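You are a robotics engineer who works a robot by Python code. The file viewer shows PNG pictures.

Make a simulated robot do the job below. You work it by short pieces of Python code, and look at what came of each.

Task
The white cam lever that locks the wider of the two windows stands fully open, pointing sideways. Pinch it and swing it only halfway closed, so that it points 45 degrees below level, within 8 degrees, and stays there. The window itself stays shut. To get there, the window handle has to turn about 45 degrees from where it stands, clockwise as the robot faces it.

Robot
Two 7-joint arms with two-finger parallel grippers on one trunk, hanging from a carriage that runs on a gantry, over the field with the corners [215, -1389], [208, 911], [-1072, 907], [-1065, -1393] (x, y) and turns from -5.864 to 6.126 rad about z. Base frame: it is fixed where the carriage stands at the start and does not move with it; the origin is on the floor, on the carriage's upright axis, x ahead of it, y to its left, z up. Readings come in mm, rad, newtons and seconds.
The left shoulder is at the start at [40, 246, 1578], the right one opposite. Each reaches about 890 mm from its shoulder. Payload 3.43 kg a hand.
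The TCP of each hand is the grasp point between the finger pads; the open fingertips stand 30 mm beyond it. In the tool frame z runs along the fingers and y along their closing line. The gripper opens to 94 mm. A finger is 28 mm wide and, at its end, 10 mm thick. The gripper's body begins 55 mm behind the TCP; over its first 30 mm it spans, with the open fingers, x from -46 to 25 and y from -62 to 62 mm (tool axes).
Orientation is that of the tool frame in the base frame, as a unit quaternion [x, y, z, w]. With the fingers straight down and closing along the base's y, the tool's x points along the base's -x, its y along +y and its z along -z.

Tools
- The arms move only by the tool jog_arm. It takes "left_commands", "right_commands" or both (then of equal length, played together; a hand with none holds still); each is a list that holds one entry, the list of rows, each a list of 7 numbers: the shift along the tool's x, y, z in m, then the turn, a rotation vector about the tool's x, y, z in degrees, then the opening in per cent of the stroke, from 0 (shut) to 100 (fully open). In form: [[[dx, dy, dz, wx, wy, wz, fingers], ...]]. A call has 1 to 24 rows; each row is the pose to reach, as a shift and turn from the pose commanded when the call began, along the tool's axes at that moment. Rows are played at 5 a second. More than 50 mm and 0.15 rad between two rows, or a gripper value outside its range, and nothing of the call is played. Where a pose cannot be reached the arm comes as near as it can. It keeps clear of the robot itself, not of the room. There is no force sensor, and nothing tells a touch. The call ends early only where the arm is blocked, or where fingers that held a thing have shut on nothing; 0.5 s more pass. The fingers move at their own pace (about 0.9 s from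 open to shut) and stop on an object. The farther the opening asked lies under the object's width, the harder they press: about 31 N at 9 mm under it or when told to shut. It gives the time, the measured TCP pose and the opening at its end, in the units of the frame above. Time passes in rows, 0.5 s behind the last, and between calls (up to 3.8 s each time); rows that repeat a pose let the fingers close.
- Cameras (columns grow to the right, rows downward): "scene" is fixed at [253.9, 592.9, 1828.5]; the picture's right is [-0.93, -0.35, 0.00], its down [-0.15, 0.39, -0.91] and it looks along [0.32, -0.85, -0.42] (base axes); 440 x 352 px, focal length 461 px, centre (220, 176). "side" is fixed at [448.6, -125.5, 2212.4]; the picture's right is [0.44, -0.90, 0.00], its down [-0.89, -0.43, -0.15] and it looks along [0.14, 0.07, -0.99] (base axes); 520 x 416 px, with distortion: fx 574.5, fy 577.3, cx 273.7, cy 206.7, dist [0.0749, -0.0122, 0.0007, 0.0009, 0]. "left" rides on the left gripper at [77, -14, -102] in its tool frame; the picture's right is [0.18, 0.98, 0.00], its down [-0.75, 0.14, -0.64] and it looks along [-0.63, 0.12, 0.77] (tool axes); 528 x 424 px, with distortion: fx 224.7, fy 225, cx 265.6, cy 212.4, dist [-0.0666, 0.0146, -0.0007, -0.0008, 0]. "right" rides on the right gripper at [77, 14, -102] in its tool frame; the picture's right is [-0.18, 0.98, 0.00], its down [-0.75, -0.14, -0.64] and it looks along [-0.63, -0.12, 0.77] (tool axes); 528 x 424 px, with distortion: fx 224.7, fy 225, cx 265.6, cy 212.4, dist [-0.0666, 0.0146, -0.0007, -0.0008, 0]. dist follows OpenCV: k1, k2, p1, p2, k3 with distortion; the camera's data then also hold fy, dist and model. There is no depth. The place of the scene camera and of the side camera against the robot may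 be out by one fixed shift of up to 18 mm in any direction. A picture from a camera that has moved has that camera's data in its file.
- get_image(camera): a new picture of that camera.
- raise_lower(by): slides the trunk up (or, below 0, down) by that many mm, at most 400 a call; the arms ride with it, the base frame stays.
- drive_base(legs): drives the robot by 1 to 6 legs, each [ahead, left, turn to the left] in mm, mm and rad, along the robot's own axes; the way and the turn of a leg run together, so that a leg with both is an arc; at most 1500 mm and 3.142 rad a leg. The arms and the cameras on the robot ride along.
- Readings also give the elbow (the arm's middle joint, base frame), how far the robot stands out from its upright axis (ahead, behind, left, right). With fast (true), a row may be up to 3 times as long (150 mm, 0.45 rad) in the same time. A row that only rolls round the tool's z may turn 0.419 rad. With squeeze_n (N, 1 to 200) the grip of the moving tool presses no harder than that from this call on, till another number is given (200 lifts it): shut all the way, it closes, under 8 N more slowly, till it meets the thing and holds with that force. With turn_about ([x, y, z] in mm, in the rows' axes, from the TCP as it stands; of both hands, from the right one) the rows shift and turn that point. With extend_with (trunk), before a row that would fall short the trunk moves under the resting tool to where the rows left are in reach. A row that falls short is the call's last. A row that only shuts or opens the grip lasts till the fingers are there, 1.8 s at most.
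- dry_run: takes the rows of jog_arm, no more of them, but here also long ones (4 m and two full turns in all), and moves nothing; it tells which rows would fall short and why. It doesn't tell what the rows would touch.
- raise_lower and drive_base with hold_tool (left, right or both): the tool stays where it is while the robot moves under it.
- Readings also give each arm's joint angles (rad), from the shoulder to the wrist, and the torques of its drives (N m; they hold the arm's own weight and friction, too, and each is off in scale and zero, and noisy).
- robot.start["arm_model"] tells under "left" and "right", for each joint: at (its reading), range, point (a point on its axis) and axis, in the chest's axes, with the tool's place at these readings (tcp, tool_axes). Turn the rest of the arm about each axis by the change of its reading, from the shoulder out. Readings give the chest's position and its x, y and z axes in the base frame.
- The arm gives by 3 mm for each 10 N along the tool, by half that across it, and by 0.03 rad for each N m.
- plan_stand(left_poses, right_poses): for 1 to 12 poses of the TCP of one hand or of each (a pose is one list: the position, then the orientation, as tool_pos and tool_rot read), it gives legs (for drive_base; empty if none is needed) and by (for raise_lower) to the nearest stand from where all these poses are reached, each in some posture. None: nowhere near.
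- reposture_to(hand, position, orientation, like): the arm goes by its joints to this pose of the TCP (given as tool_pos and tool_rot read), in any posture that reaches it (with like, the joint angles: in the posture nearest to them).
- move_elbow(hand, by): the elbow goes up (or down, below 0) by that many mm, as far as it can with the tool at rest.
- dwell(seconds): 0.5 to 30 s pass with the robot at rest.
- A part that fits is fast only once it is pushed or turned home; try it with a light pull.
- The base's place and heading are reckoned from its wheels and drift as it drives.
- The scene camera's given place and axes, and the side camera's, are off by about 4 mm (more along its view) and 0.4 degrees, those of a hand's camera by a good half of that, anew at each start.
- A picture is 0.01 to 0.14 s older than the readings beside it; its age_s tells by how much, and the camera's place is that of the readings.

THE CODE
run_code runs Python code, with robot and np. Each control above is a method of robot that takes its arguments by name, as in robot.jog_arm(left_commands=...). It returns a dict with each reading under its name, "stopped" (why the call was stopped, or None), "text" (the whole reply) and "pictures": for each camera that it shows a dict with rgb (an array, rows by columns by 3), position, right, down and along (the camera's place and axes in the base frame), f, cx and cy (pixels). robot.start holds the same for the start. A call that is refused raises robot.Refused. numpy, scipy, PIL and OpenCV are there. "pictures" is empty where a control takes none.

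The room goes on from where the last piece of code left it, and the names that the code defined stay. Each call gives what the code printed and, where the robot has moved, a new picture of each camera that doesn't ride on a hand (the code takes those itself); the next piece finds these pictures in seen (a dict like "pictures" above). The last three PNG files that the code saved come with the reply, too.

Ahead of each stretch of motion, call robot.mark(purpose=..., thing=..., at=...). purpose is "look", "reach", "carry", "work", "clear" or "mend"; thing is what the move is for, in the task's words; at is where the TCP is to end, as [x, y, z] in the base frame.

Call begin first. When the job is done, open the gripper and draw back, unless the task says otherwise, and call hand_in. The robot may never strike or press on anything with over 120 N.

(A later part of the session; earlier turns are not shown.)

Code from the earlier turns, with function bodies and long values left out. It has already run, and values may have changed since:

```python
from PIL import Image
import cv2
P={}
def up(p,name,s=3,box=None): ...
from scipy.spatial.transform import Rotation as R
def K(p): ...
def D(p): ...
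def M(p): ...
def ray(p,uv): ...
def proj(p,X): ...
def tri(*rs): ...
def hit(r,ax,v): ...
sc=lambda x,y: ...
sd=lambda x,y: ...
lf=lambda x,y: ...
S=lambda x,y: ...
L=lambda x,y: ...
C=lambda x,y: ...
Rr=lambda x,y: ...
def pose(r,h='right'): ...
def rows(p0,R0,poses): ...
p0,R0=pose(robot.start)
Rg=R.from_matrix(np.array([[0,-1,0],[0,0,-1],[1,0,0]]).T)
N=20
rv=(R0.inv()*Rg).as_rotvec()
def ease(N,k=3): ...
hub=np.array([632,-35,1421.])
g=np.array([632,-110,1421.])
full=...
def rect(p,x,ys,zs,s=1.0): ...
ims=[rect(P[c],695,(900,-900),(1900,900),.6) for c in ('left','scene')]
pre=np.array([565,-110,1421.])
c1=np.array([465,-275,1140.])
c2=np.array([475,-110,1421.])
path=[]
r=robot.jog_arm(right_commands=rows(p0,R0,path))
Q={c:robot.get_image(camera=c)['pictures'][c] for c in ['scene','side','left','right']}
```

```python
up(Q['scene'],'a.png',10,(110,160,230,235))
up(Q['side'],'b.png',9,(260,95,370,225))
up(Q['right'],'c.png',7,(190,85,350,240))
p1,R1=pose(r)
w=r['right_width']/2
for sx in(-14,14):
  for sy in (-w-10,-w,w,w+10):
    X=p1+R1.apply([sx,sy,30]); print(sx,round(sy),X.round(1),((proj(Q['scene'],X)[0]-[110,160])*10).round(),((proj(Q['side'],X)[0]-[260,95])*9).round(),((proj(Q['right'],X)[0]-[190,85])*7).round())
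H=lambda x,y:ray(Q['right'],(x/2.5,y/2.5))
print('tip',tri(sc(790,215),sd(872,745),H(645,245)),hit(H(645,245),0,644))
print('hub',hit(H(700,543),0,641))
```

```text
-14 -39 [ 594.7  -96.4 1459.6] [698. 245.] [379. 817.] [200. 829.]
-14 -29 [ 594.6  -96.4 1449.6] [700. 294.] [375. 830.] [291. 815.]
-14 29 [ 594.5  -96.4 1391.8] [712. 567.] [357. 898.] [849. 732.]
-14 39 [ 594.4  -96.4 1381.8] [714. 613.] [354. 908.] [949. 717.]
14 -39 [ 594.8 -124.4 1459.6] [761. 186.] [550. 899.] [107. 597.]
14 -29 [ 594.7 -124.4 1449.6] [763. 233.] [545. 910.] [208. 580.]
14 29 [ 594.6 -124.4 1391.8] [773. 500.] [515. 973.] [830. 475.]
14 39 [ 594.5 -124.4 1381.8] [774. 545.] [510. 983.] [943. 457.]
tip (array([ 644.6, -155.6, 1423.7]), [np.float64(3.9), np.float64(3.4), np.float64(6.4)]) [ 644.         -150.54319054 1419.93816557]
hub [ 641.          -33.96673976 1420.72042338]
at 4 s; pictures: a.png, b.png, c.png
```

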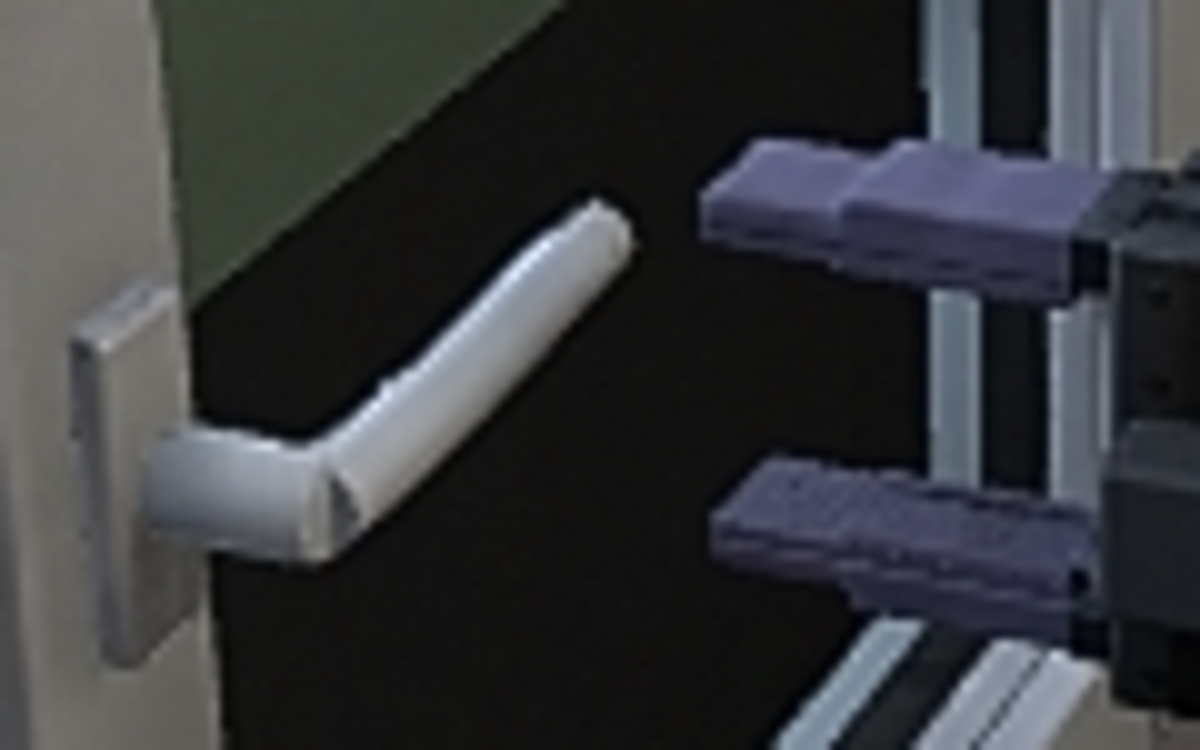

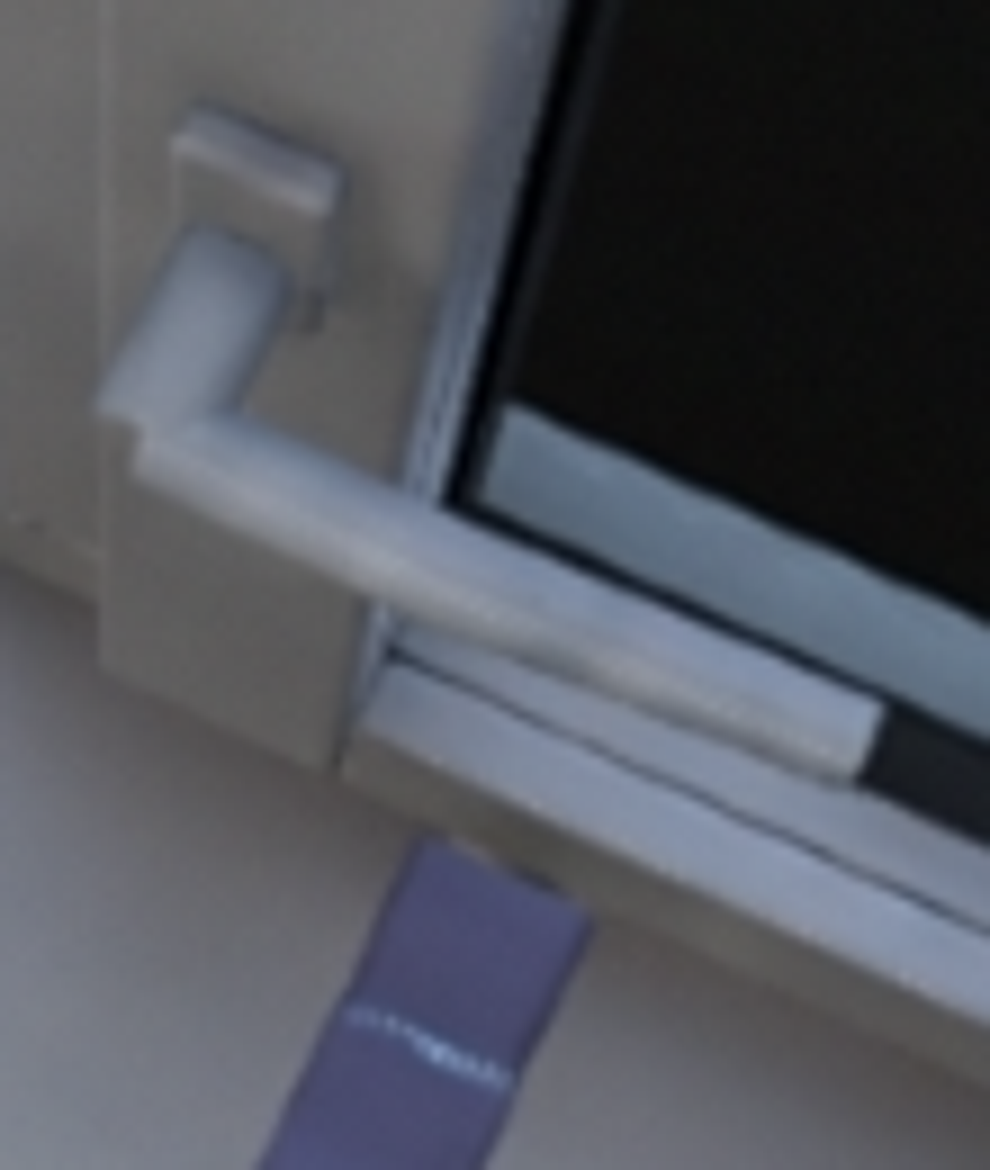

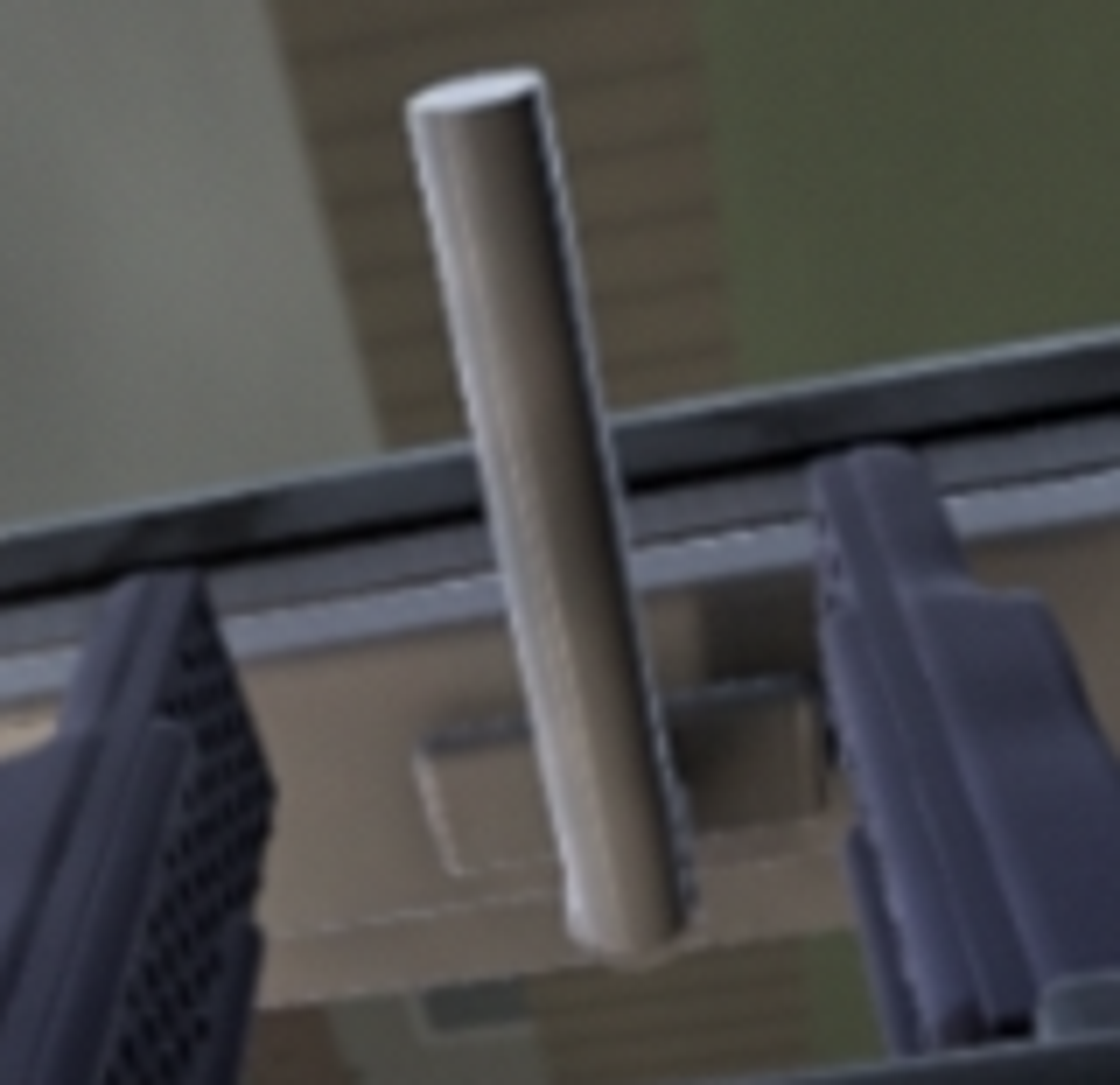

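```python
off={'scene':np.array([0,-4.8]),'side':np.array([43,11])/9,'right':np.array([-14,-13])/7}
cr=lambda p,c,uv:ray(p[c],np.array(uv)-off[c])
sc=lambda x,y:cr(P,'scene',(105+x/12,165+y/12)); sd=lambda x,y:cr(P,'side',(260+x/9,95+y/9)); h=lambda x,y:cr(Q,'right',(190+x/7,85+y/7))
print('tip',tri(sc(790,215),sd(872,745)), tri(sc(790,215),sd(872,745),h(476,90)))
print('hub out',tri(sc(450,545),sd(160,425)),tri(sc(450,545),sd(160,425),h(630,925)))
print('hub in',tri(sc(255,515),sd(240,268)))
print('plate TL',tri(sc(183,360),sd(175,148),h(450,875)),'TR',tri(sc(270,295),sd(323,213),h(418,755)))
print([hit(h(*u),0,674).round(1) for u in [(450,875),(418,755),(812,692),(825,815)]])
print('lever mid',[hit(sd(*u),2,1420).round(1) for u in [(300,500),(450,570),(600,635),(750,697)]])
print('sash',hit(sd(205,105),2,1451).round(1))
```

```text
tip (array([ 644.1, -152.8, 1418.9]), [np.float64(1.1), np.float64(1.1)]) (array([ 643.5, -151.2, 1419.2]), [np.float64(1.3), np.float64(2.0), np.float64(2.0)])
hub out (array([ 640.5,  -30.8, 1420.9]), [np.float64(1.7), np.float64(1.7)]) (array([ 640.9,  -31.1, 1419.7]), [np.float64(1.8), np.float64(1.8), np.float64(0.7)])
hub in (array([ 671.2,  -30. , 1419.8]), [np.float64(0.4), np.float64(0.4)])
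plate TL (array([ 674.3,  -17.9, 1451.1]), [np.float64(0.9), np.float64(1.0), np.float64(0.7)]) TR (array([ 675.1,  -42.9, 1450.5]), [np.float64(1.1), np.float64(1.3), np.float64(1.0)])
[array([ 674. ,  -18.8, 1450.5]), array([ 674. ,  -44.8, 1450.2]), array([ 674. ,  -45.3, 1385.9]), array([ 674. ,  -20.1, 1385.4])]
lever mid [array([ 641.1,  -55.1, 1420. ]), array([ 641.3,  -81.2, 1420. ]), array([ 642.2, -106.8, 1420. ]), array([ 643.5, -132. , 1420. ])]
sash [ 682.7  -18.  1451. ]
at 4 s; pictures: none, as the robot has not moved
```

```python
hub=np.array([636,-31.5,1419.]); g=np.array([636,-107.5,1419.3])
path=[(pre+(g-pre)*s,Rg,60-10*s) for s in ease(5,2)]
turn=[(hub+R.from_euler('x',a,degrees=True).apply(g-hub),R.from_euler('x',a,degrees=True)*Rg,0) for a in 45*ease(12)]
d=robot.dry_run(right_commands=rows(pre,Rg,path+turn+[(turn[-1][0]-[110,0,0],turn[-1][1],60)]))['text']; print(d)
if 'every row is in reach' in d:
    robot.mark(purpose='reach',thing='white cam lever',at=g.tolist())
    r=robot.jog_arm(right_commands=rows(pre,Rg,path+[(g,Rg,0)])); print(r['text'])
    G={c:robot.get_image(camera=c)['pictures'][c] for c in ['scene','side','right']}
    up(G['scene'],'a.png',8,(100,150,230,250));up(G['side'],'b.png',7,(250,95,380,225));up(G['right'],'c.png',2)
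```

```text
every row is in reach
t: 6.7
left_tool_pos: [439.8, 147.1, 1681.2]
left_tool_rot: [0.001, 1.0, 0.0, 0.001]
left_width: 94.0
left_joint angles: [2.787, 0.213, -2.307, 1.524, -1.461, 1.168, 2.468]
left_joint torques: [13.86, 2.39, 5.0, -7.74, -0.09, 0.21, 0.14]
left_elbow: [177.8, 296.5, 1885.7]
right_tool_pos: [635.3, -108.0, 1418.6]
right_tool_rot: [-0.501, 0.5, -0.498, 0.501]
right_width: 16.9
right_joint angles: [2.012, 0.192, -2.459, 1.874, -0.707, -1.365, 1.574]
right_joint torques: [22.45, 1.33, 5.74, -5.16, 0.12, -1.56, 0.2]
right_elbow: [356.9, -287.4, 1697.3]
right joints allow a turn about the tool's z of: [4.887, -5.061]
trunk travel left (down, up): [-731.0, 50.0]
robot x, y, heading: [0.3, 0.2, -0.005]
stands out: [664.0, 94.0, 374.0, 362.0]
chest position: [-0.4, -0.7, 1577.1]
chest axes: [[1.0, -0.0001, -0.0006], [0.0001, 1.0, 0.0], [0.0006, 0.0, 1.0]]
at 7 s; pictures: scene, side, a.png, b.png, c.png
```

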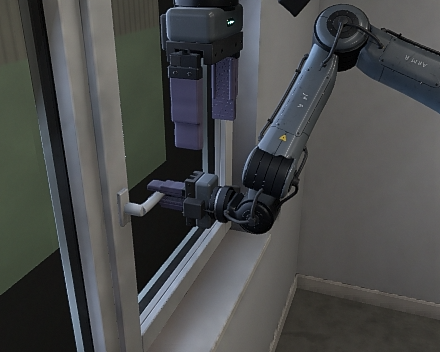

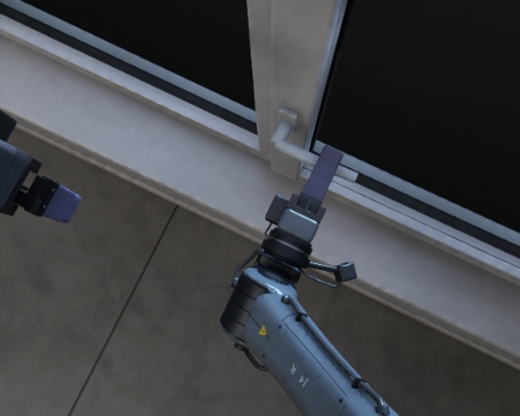

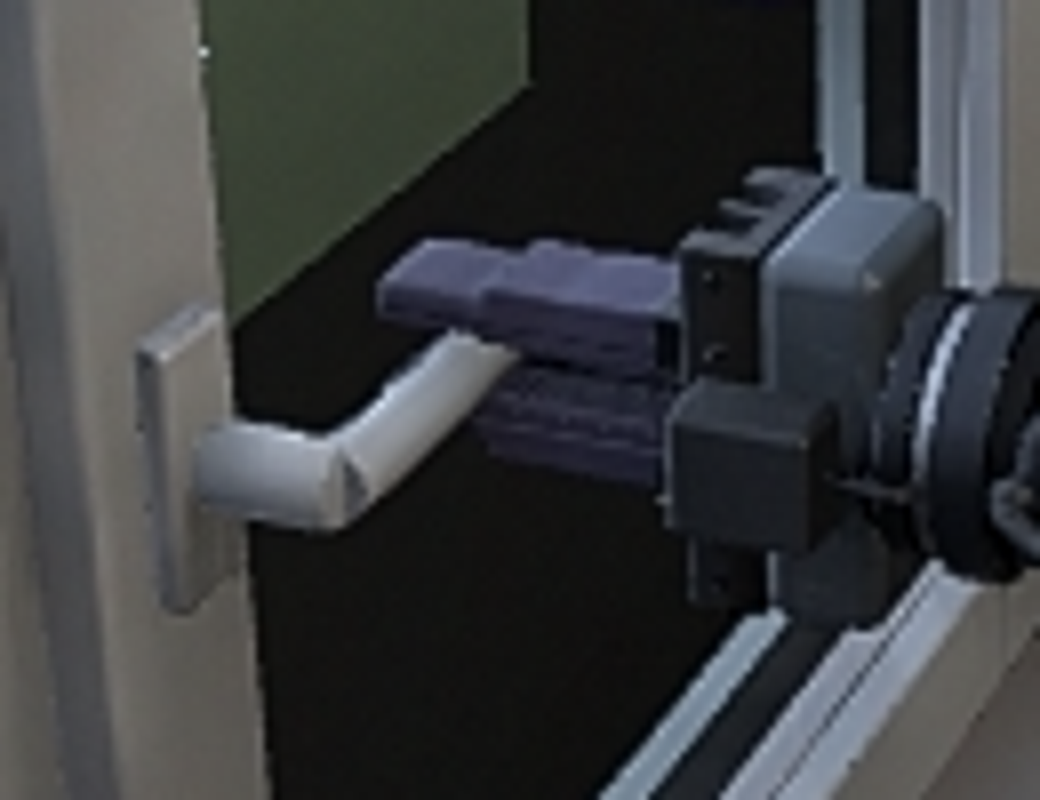

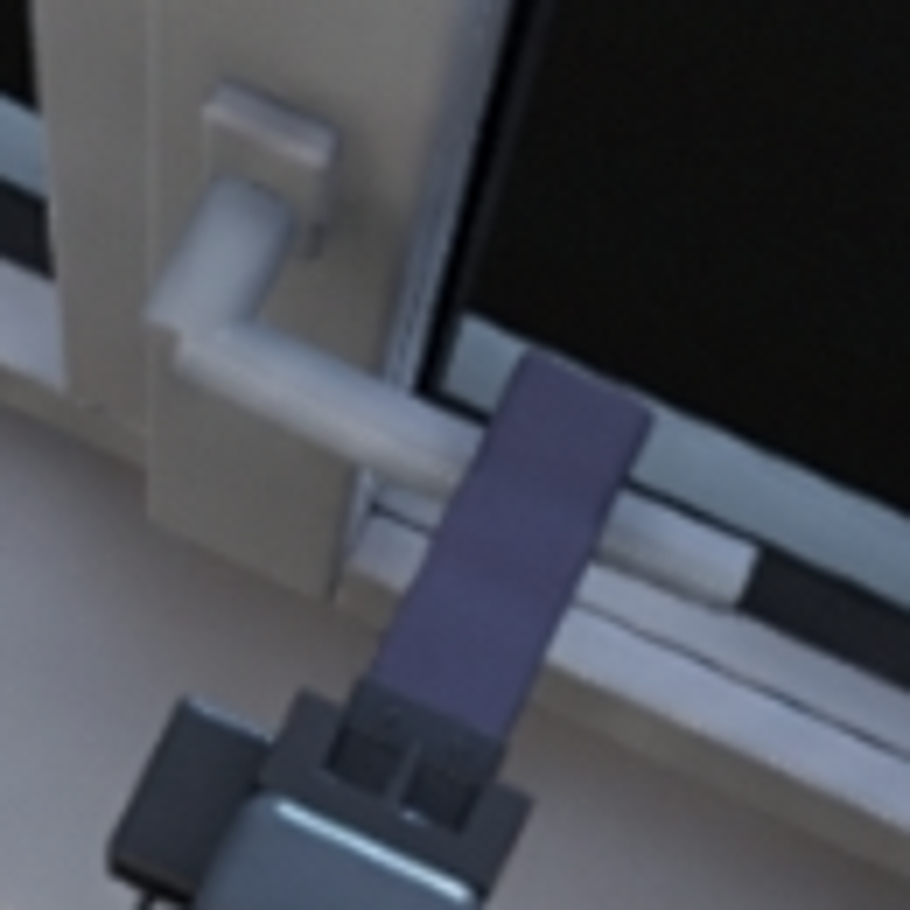

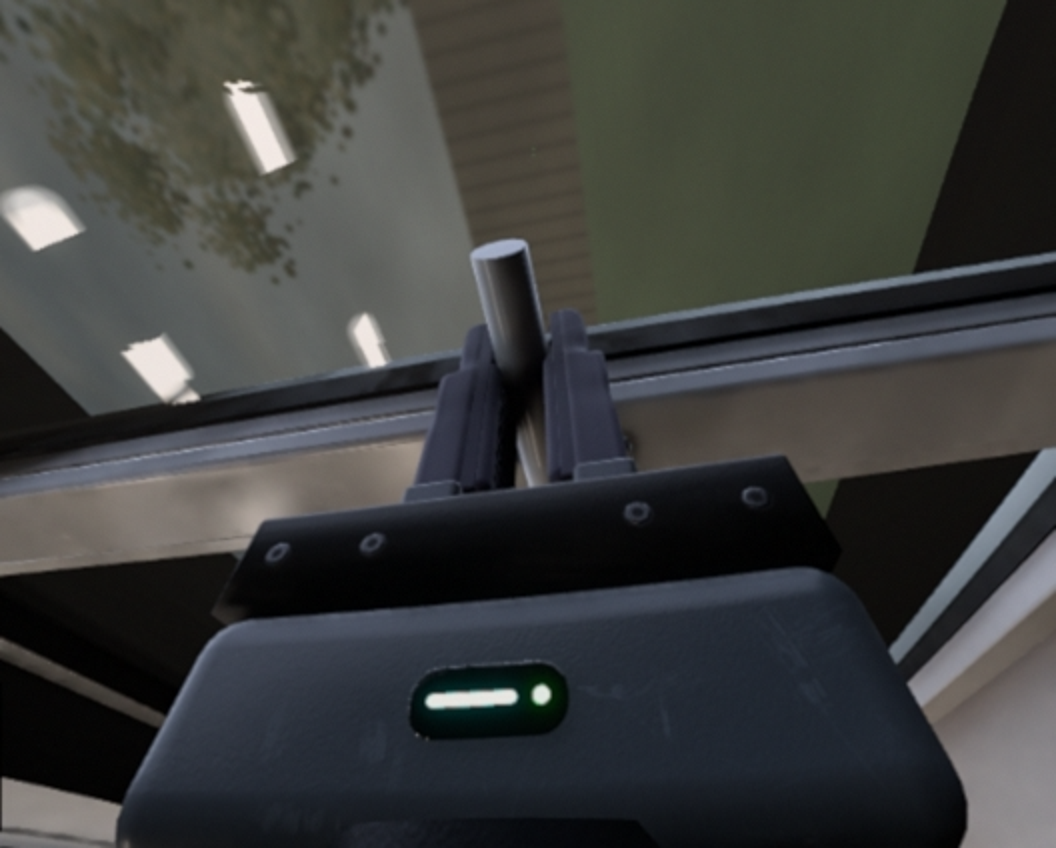

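```python
Rx=lambda a:R.from_euler('x',a,degrees=True)
arc=lambda a:(hub+Rx(a).apply(g-hub),Rx(a)*Rg,0)
A=46
turn=[arc(a) for a in A*ease(12)]
robot.mark(purpose='work',thing='white cam lever',at=turn[-1][0].tolist())
r=robot.jog_arm(right_commands=rows(g,Rg,turn)); print(r['text'])
p2,R2=pose(r); print('cmd',turn[-1][0],'tool turn',np.degrees((R2*Rg.inv()).as_rotvec()),'angle by place',np.degrees(np.arctan2(hub[2]-p2[2],hub[1]-p2[1])))
T={c:robot.get_image(camera=c)['pictures'][c] for c in ['scene','side','right']}
from PIL import ImageDraw
def overlay(T,c,name,s,box):
    up(T[c],name,s,box); im=Image.open(name); dr=ImageDraw.Draw(im)
    for a,col in ((37,'red'),(45,'lime'),(53,'red')):
        X=np.array([[641,-31.5,1419.3],np.array([643.5,-31.5,1419.3])+Rx(a).apply([0,-120.5,0])])
        u=(proj(T[c],X)+off[c]-box[:2])*s; dr.line([tuple(u[0]),tuple(u[1])],fill=col,width=1)
    im.save(name)
overlay(T,'scene','a.png',8,(100,170,230,280));overlay(T,'side','b.png',7,(250,95,380,225));overlay(T,'right','c.png',2,(0,0,528,424))
```

```text
t: 9.4
left_tool_pos: [440.2, 144.2, 1681.3]
left_tool_rot: [0.001, 1.0, -0.001, 0.001]
left_width: 94.0
left_joint angles: [2.787, 0.213, -2.307, 1.524, -1.459, 1.168, 2.47]
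left_joint torques: [13.59, 2.33, 4.81, -7.66, 0.08, 0.17, 0.05]
left_elbow: [178.1, 295.9, 1885.4]
right_tool_pos: [634.1, -90.6, 1371.5]
right_tool_rot: [-0.268, 0.647, -0.283, 0.655]
right_width: 19.6
right_joint angles: [1.866, 0.199, -2.478, 1.799, -0.278, -1.466, 1.932]
right_joint torques: [12.0, -5.93, 5.57, -0.64, 2.15, 3.64, 1.15]
right_elbow: [365.7, -298.5, 1653.9]
right joints allow a turn about the tool's z of: [4.014, -5.934]
trunk travel left (down, up): [-731.0, 50.0]
robot x, y, heading: [0.4, 0.2, -0.005]
stands out: [665.0, 94.0, 373.0, 367.0]
chest position: [0.4, -1.5, 1578.1]
chest axes: [[1.0, -0.0002, 0.0], [0.0002, 1.0, -0.0017], [0.0, 0.0017, 1.0]]
cmd [ 636.          -84.50983809 1364.53857269] tool turn [44.12214564 -1.35127743 -0.41125835] angle by place 38.789623392338264
at 9 s; pictures: scene, side, a.png, b.png, c.png
```

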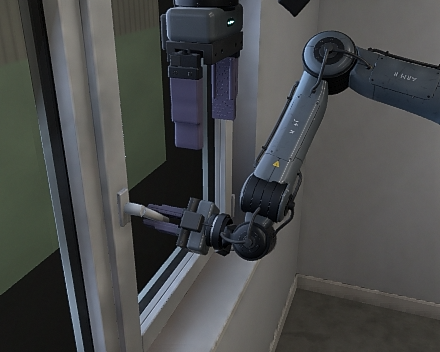

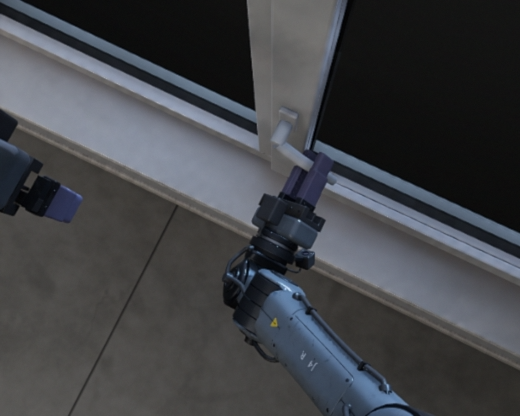

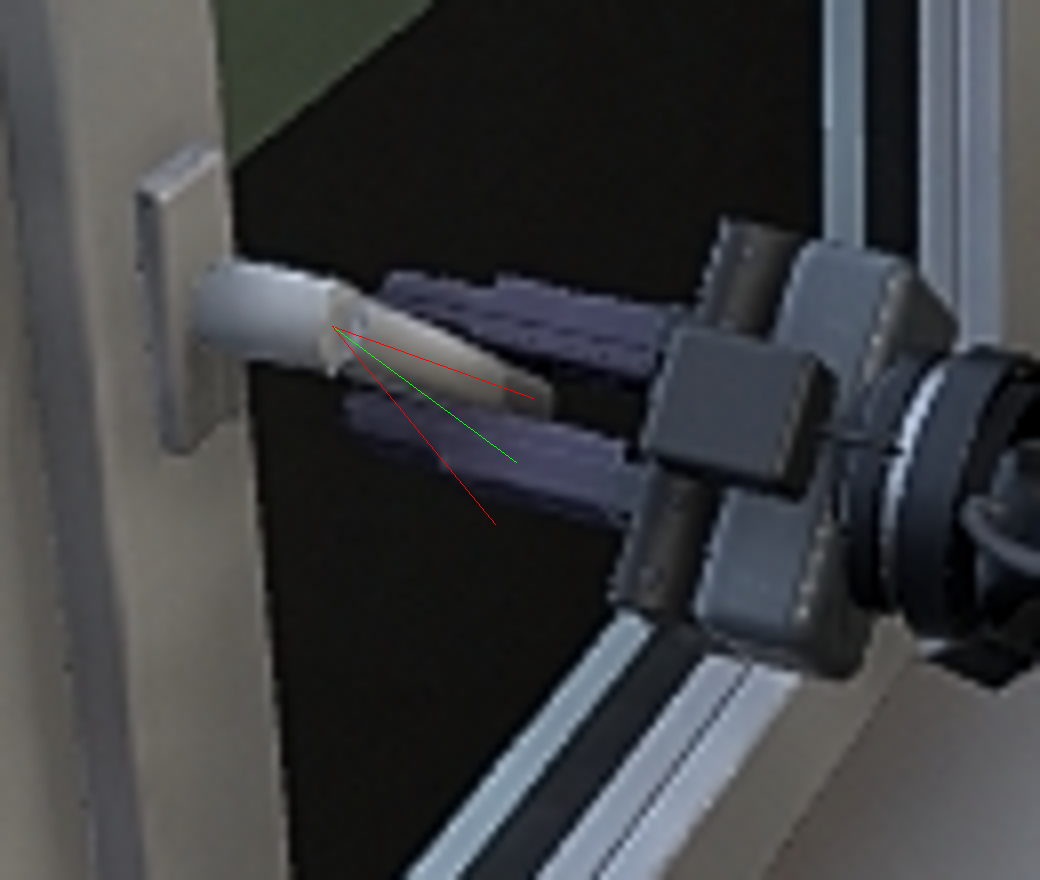

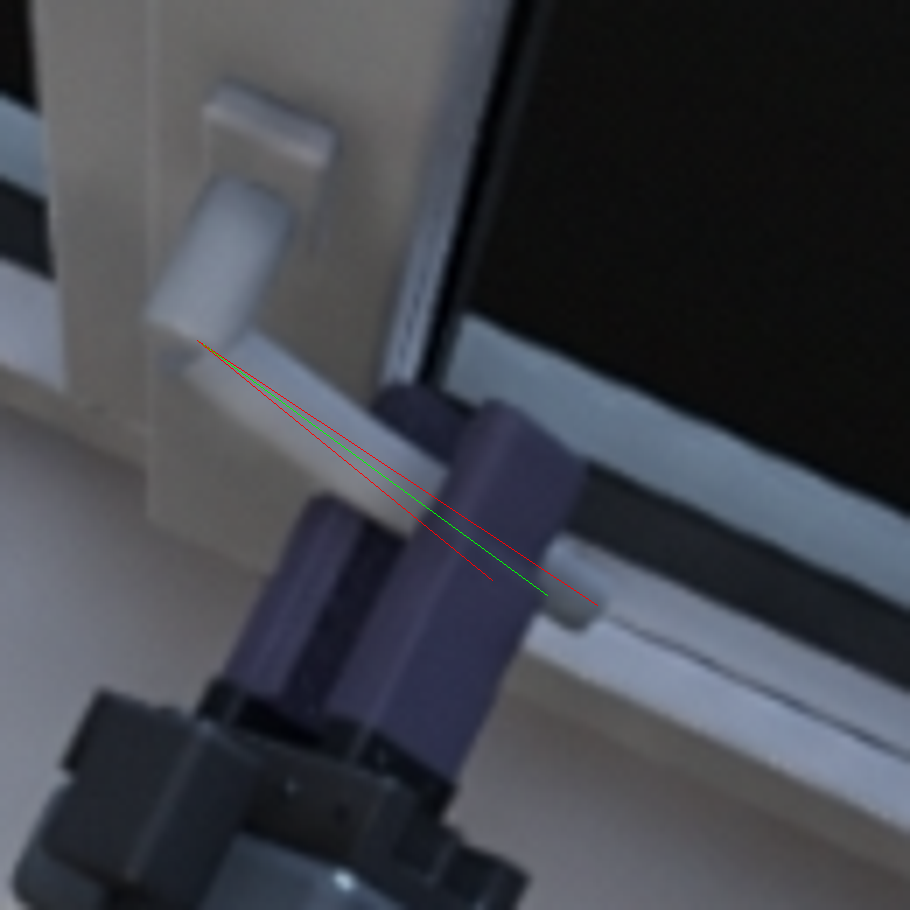

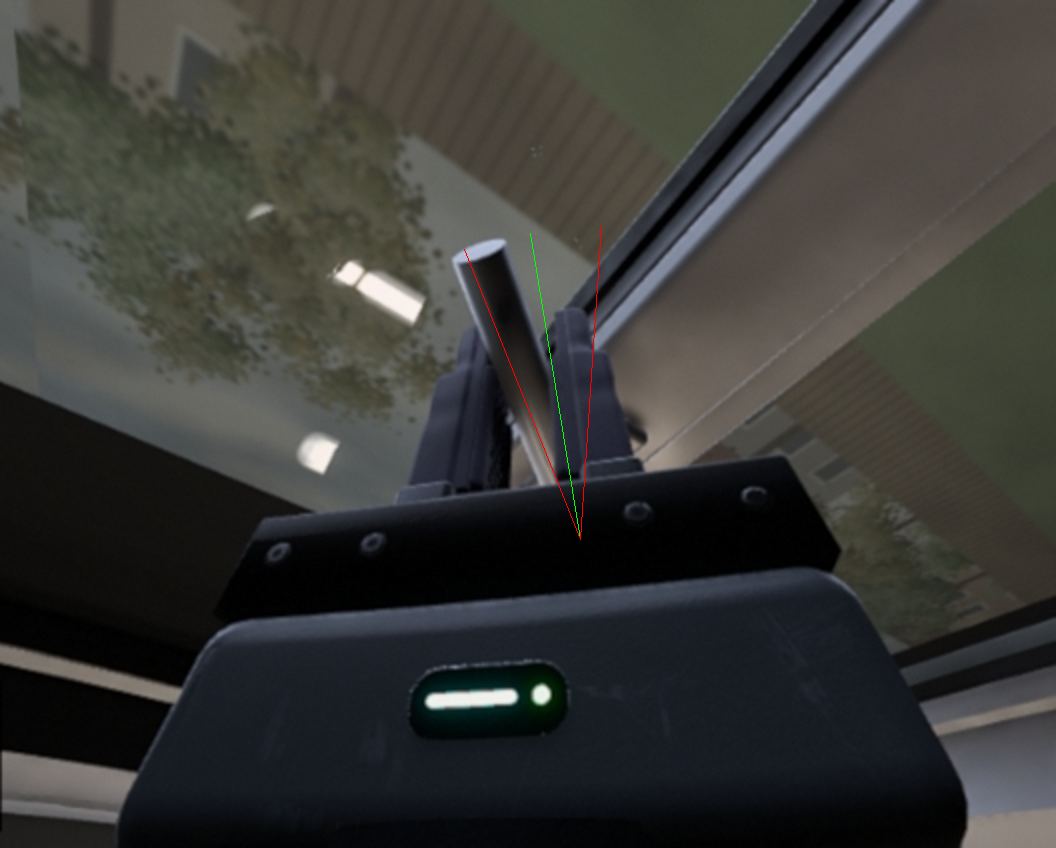

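```python
A2=53
more=[arc(a) for a in (48.3,50.8,A2)]
robot.mark(purpose='work',thing='white cam lever',at=arc(45)[0].tolist())
r=robot.jog_arm(right_commands=rows(*arc(A)[:2],more)); print(r['text'])
p2,R2=pose(r); print('cmd',more[-1][0],'tool turn',np.degrees((R2*Rg.inv()).as_rotvec()),'angle by place',np.degrees(np.arctan2(hub[2]-p2[2],hub[1]-p2[1])))
T={c:robot.get_image(camera=c)['pictures'][c] for c in ['scene','side','right']}
overlay(T,'scene','a.png',8,(100,170,230,280));overlay(T,'side','b.png',7,(250,95,380,225));overlay(T,'right','c.png',2,(0,0,528,424))
```

```text
t: 10.3
left_tool_pos: [440.2, 144.1, 1681.3]
left_tool_rot: [0.001, 1.0, -0.001, 0.001]
left_width: 94.0
left_joint angles: [2.787, 0.213, -2.307, 1.524, -1.461, 1.168, 2.468]
left_joint torques: [13.99, 2.49, 4.93, -7.8, -0.09, 0.19, 0.1]
left_elbow: [178.1, 295.9, 1885.4]
right_tool_pos: [635.2, -86.0, 1364.0]
right_tool_rot: [-0.23, 0.662, -0.244, 0.671]
right_width: 19.6
right_joint angles: [1.841, 0.192, -2.478, 1.782, -0.215, -1.475, 1.99]
right_joint torques: [12.98, -6.85, 6.75, -0.45, 2.31, 3.57, 1.22]
right_elbow: [371.3, -290.5, 1644.6]
right joints allow a turn about the tool's z of: [3.84, -6.109]
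trunk travel left (down, up): [-731.0, 50.0]
robot x, y, heading: [0.4, 0.2, -0.005]
stands out: [665.0, 94.0, 373.0, 364.0]
chest position: [0.4, -1.6, 1578.1]
chest axes: [[1.0, -0.0001, 0.0], [0.0001, 1.0, -0.0019], [0.0, 0.0019, 1.0]]
cmd [ 636.          -77.47753241 1358.48424574] tool turn [50.84794758 -1.36147007 -0.29597176] angle by place 45.261622745694794
at 10 s; pictures: scene, side, a.png, b.png, c.png
```

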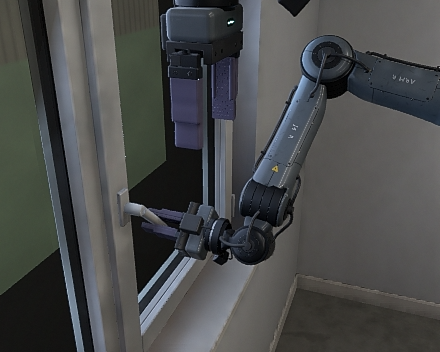

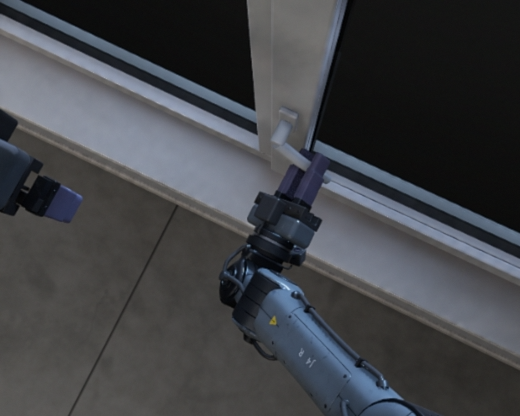

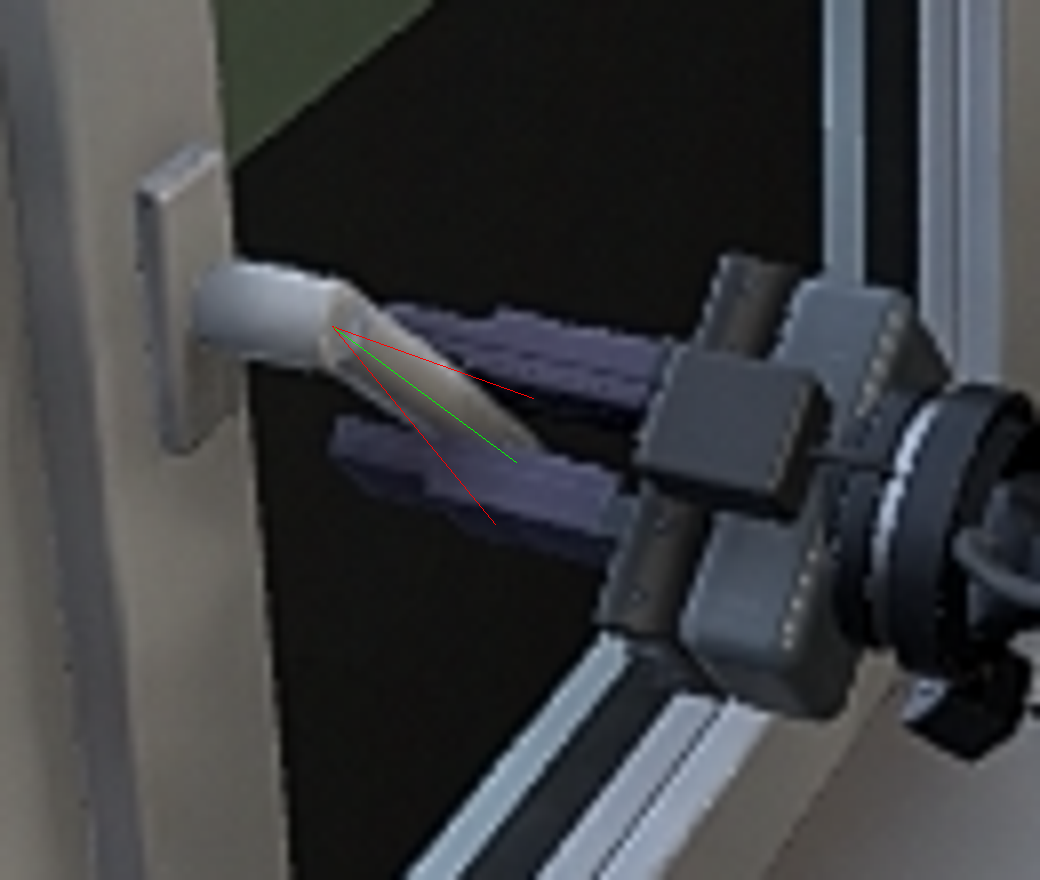

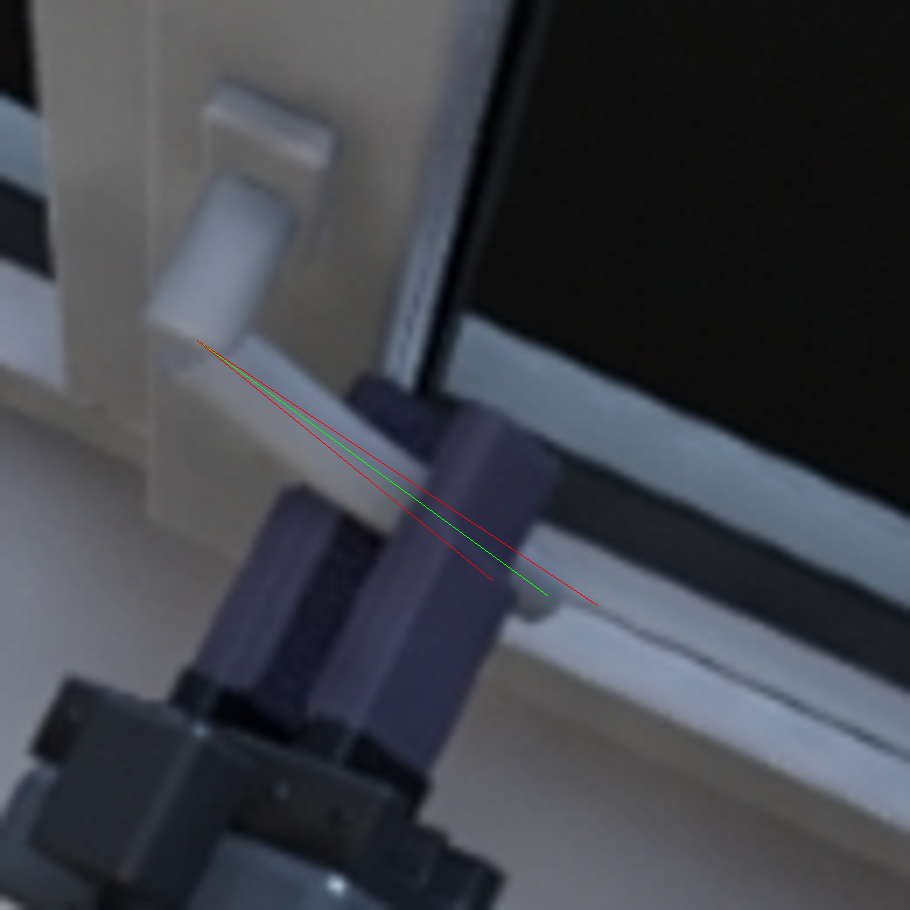

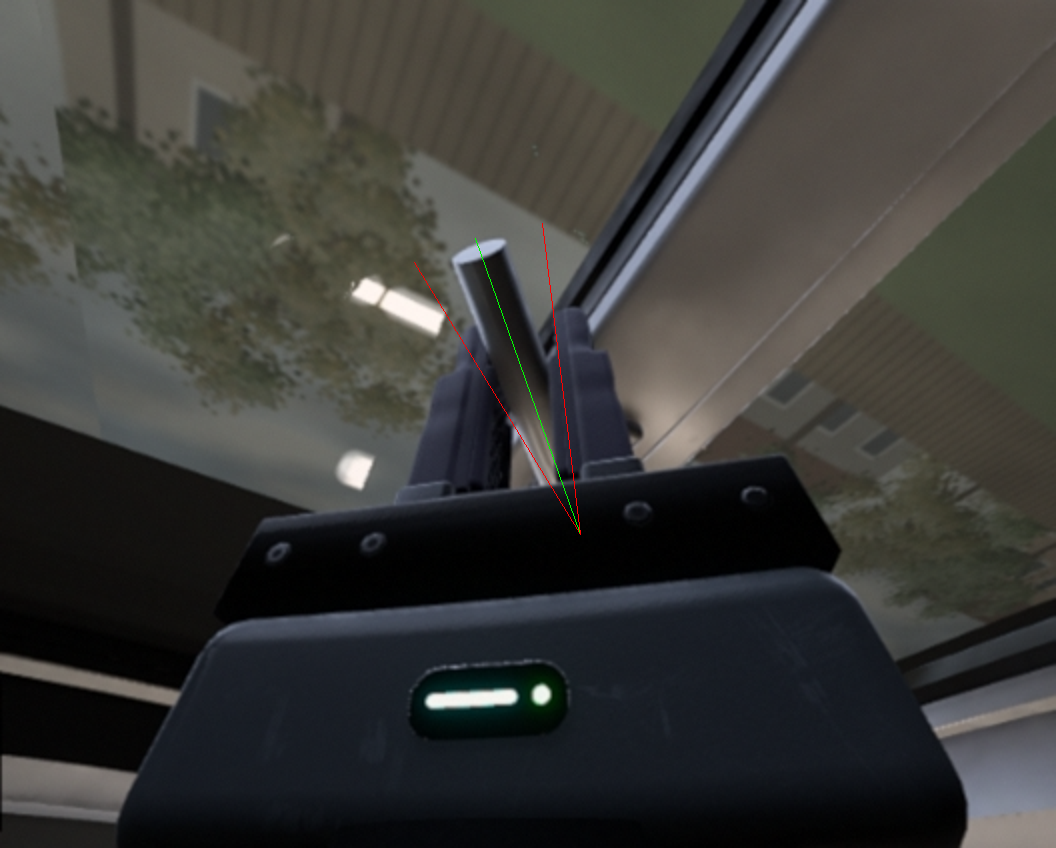

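```python
pe,Re,_=arc(A2)
back=pe-[130,0,0]
path=[(pe,Re,75)]+[(pe+(back-pe)*s,Re,75+25*s) for s in ease(6,2)]
robot.mark(purpose='clear',thing='white cam lever',at=back.tolist())
r=robot.jog_arm(right_commands=rows(pe,Re,path)); print(r['text'])
E={c:robot.get_image(camera=c)['pictures'][c] for c in ['scene','side','right']}
overlay(E,'scene','a.png',8,(100,170,230,280));overlay(E,'side','b.png',7,(250,95,380,225));overlay(E,'right','c.png',2,(0,0,528,424))
for c,(x0,y0,x1,y1) in (('side',(240,10,360,122)),('scene',(70,60,135,195))):
    a,b=[cv2.cvtColor(np.asarray(Z[c]['rgb']).astype('uint8'),cv2.COLOR_RGB2GRAY)[y0:y1,x0:x1].astype('f4') for Z in (P,E)]
    print(c,'sash shift px',cv2.findTransformECC(a,b,np.eye(2,3,dtype='f4'),cv2.MOTION_TRANSLATION)[1][:,2])
```

```text
t: 12.8
left_tool_pos: [439.0, 145.8, 1680.4]
left_tool_rot: [0.001, 1.0, 0.0, 0.001]
left_width: 94.0
left_joint angles: [2.787, 0.211, -2.307, 1.524, -1.461, 1.169, 2.468]
left_joint torques: [13.52, 2.54, 5.24, -7.91, -0.02, 0.19, 0.1]
left_elbow: [175.2, 296.7, 1887.0]
right_tool_pos: [504.8, -77.4, 1360.5]
right_tool_rot: [-0.226, 0.672, -0.221, 0.67]
right_width: 92.4
right_joint angles: [1.77, 0.29, -2.379, 2.147, -0.284, -1.808, 1.972]
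right_joint torques: [17.73, -0.55, 5.37, 0.4, 0.64, -1.07, 0.2]
right_elbow: [369.6, -322.9, 1620.6]
right joints allow a turn about the tool's z of: [1.222, -1.745]
trunk travel left (down, up): [-731.0, 50.0]
robot x, y, heading: [0.4, 0.2, -0.005]
stands out: [536.0, 94.0, 373.0, 396.0]
chest position: [0.9, -0.5, 1577.5]
chest axes: [[1.0, 0.0, 0.0], [0.0, 1.0, 0.0001], [0.0, -0.0001, 1.0]]
side sash shift px [ 0.0113217  -0.01260539]
scene sash shift px [-0.02065809 -0.01912226]
at 13 s; pictures: scene, side, a.png, b.png, c.png
```

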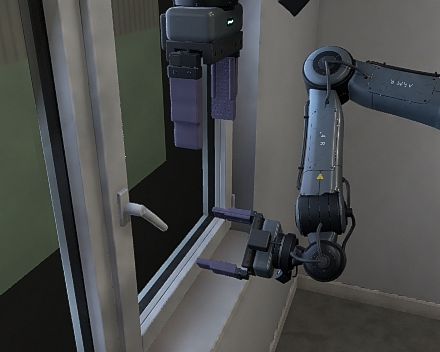

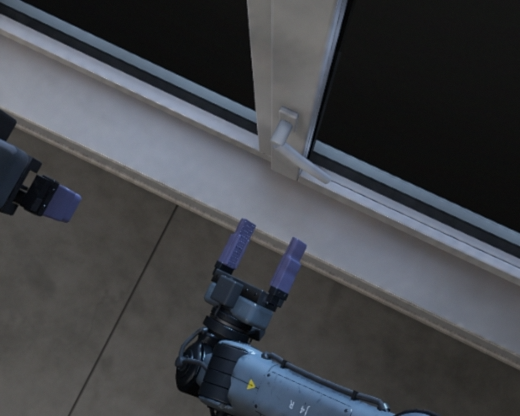

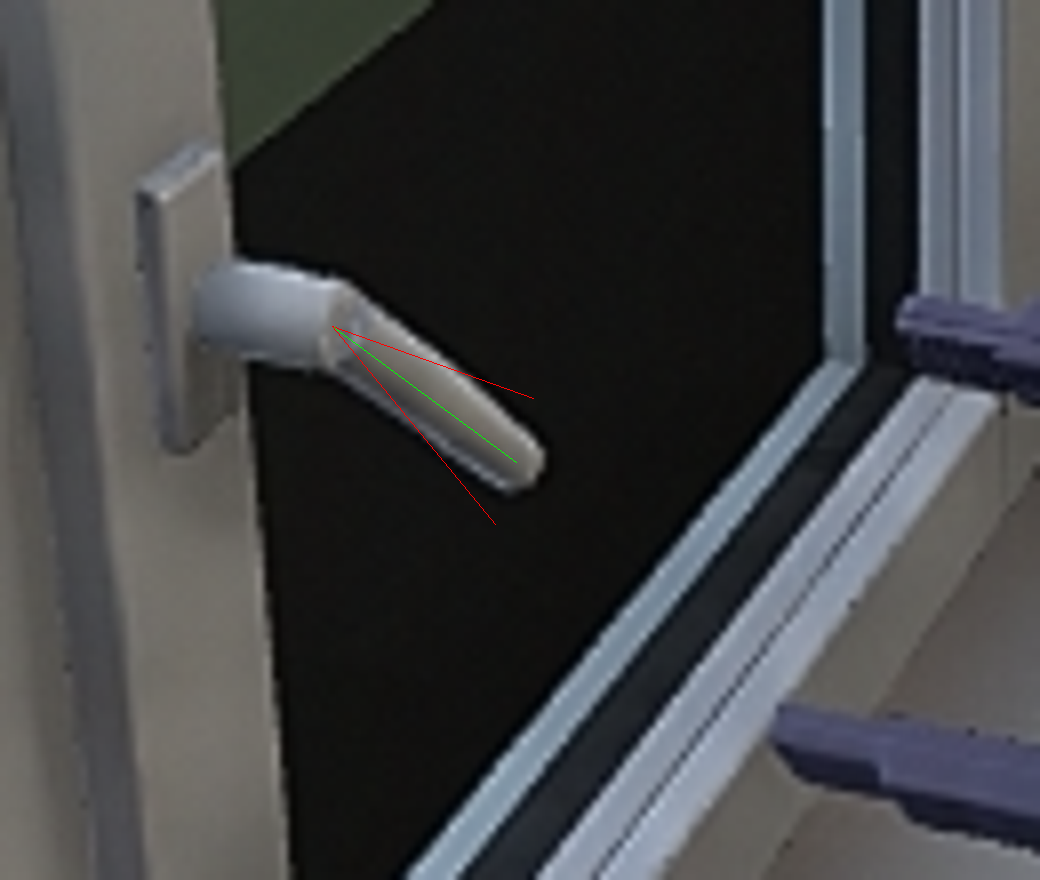

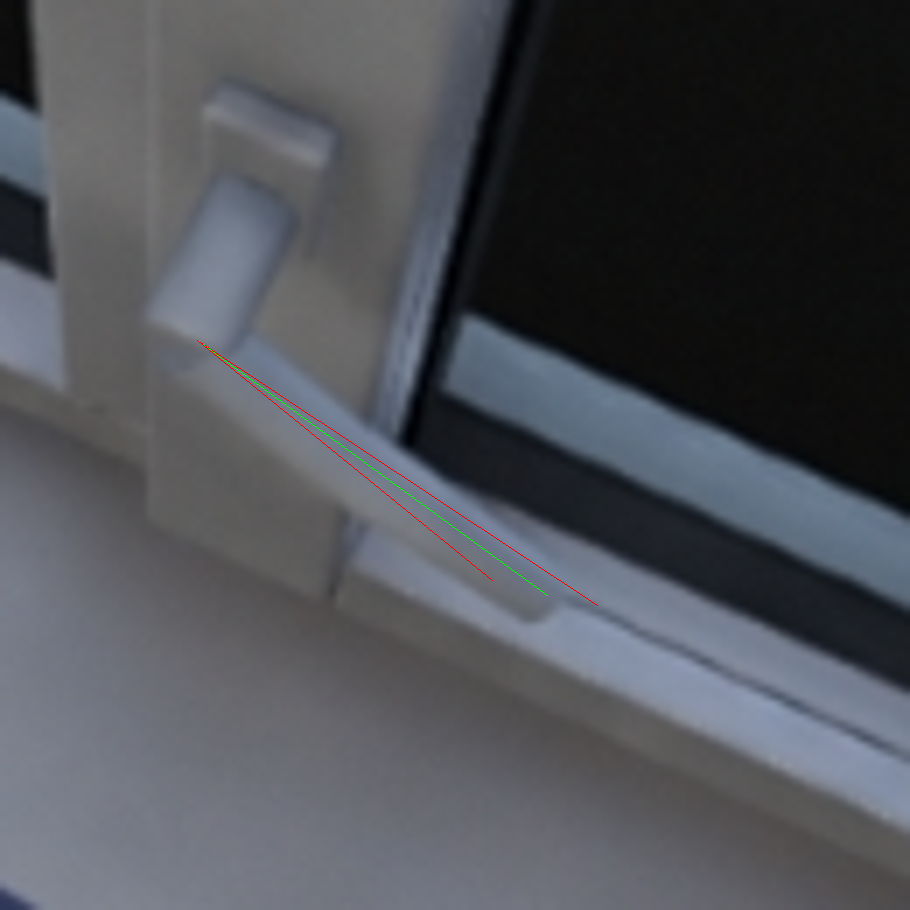

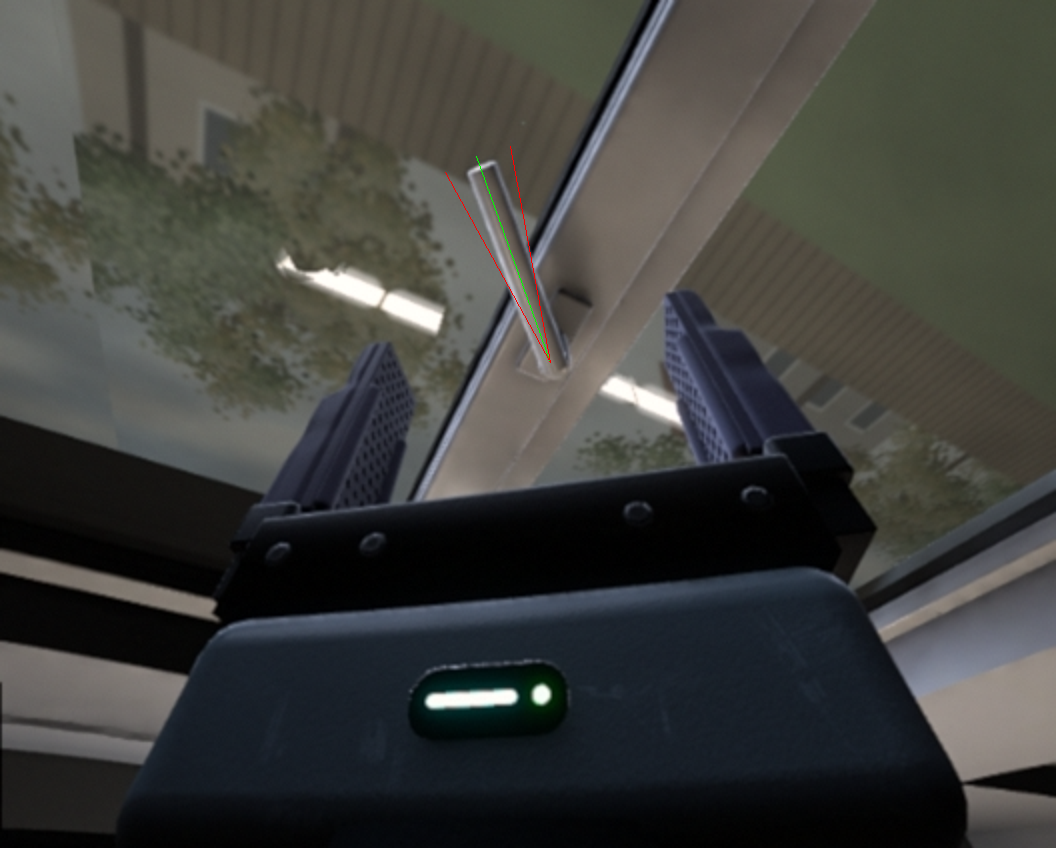

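Request:
hand_in()

```text
Handed in.
```

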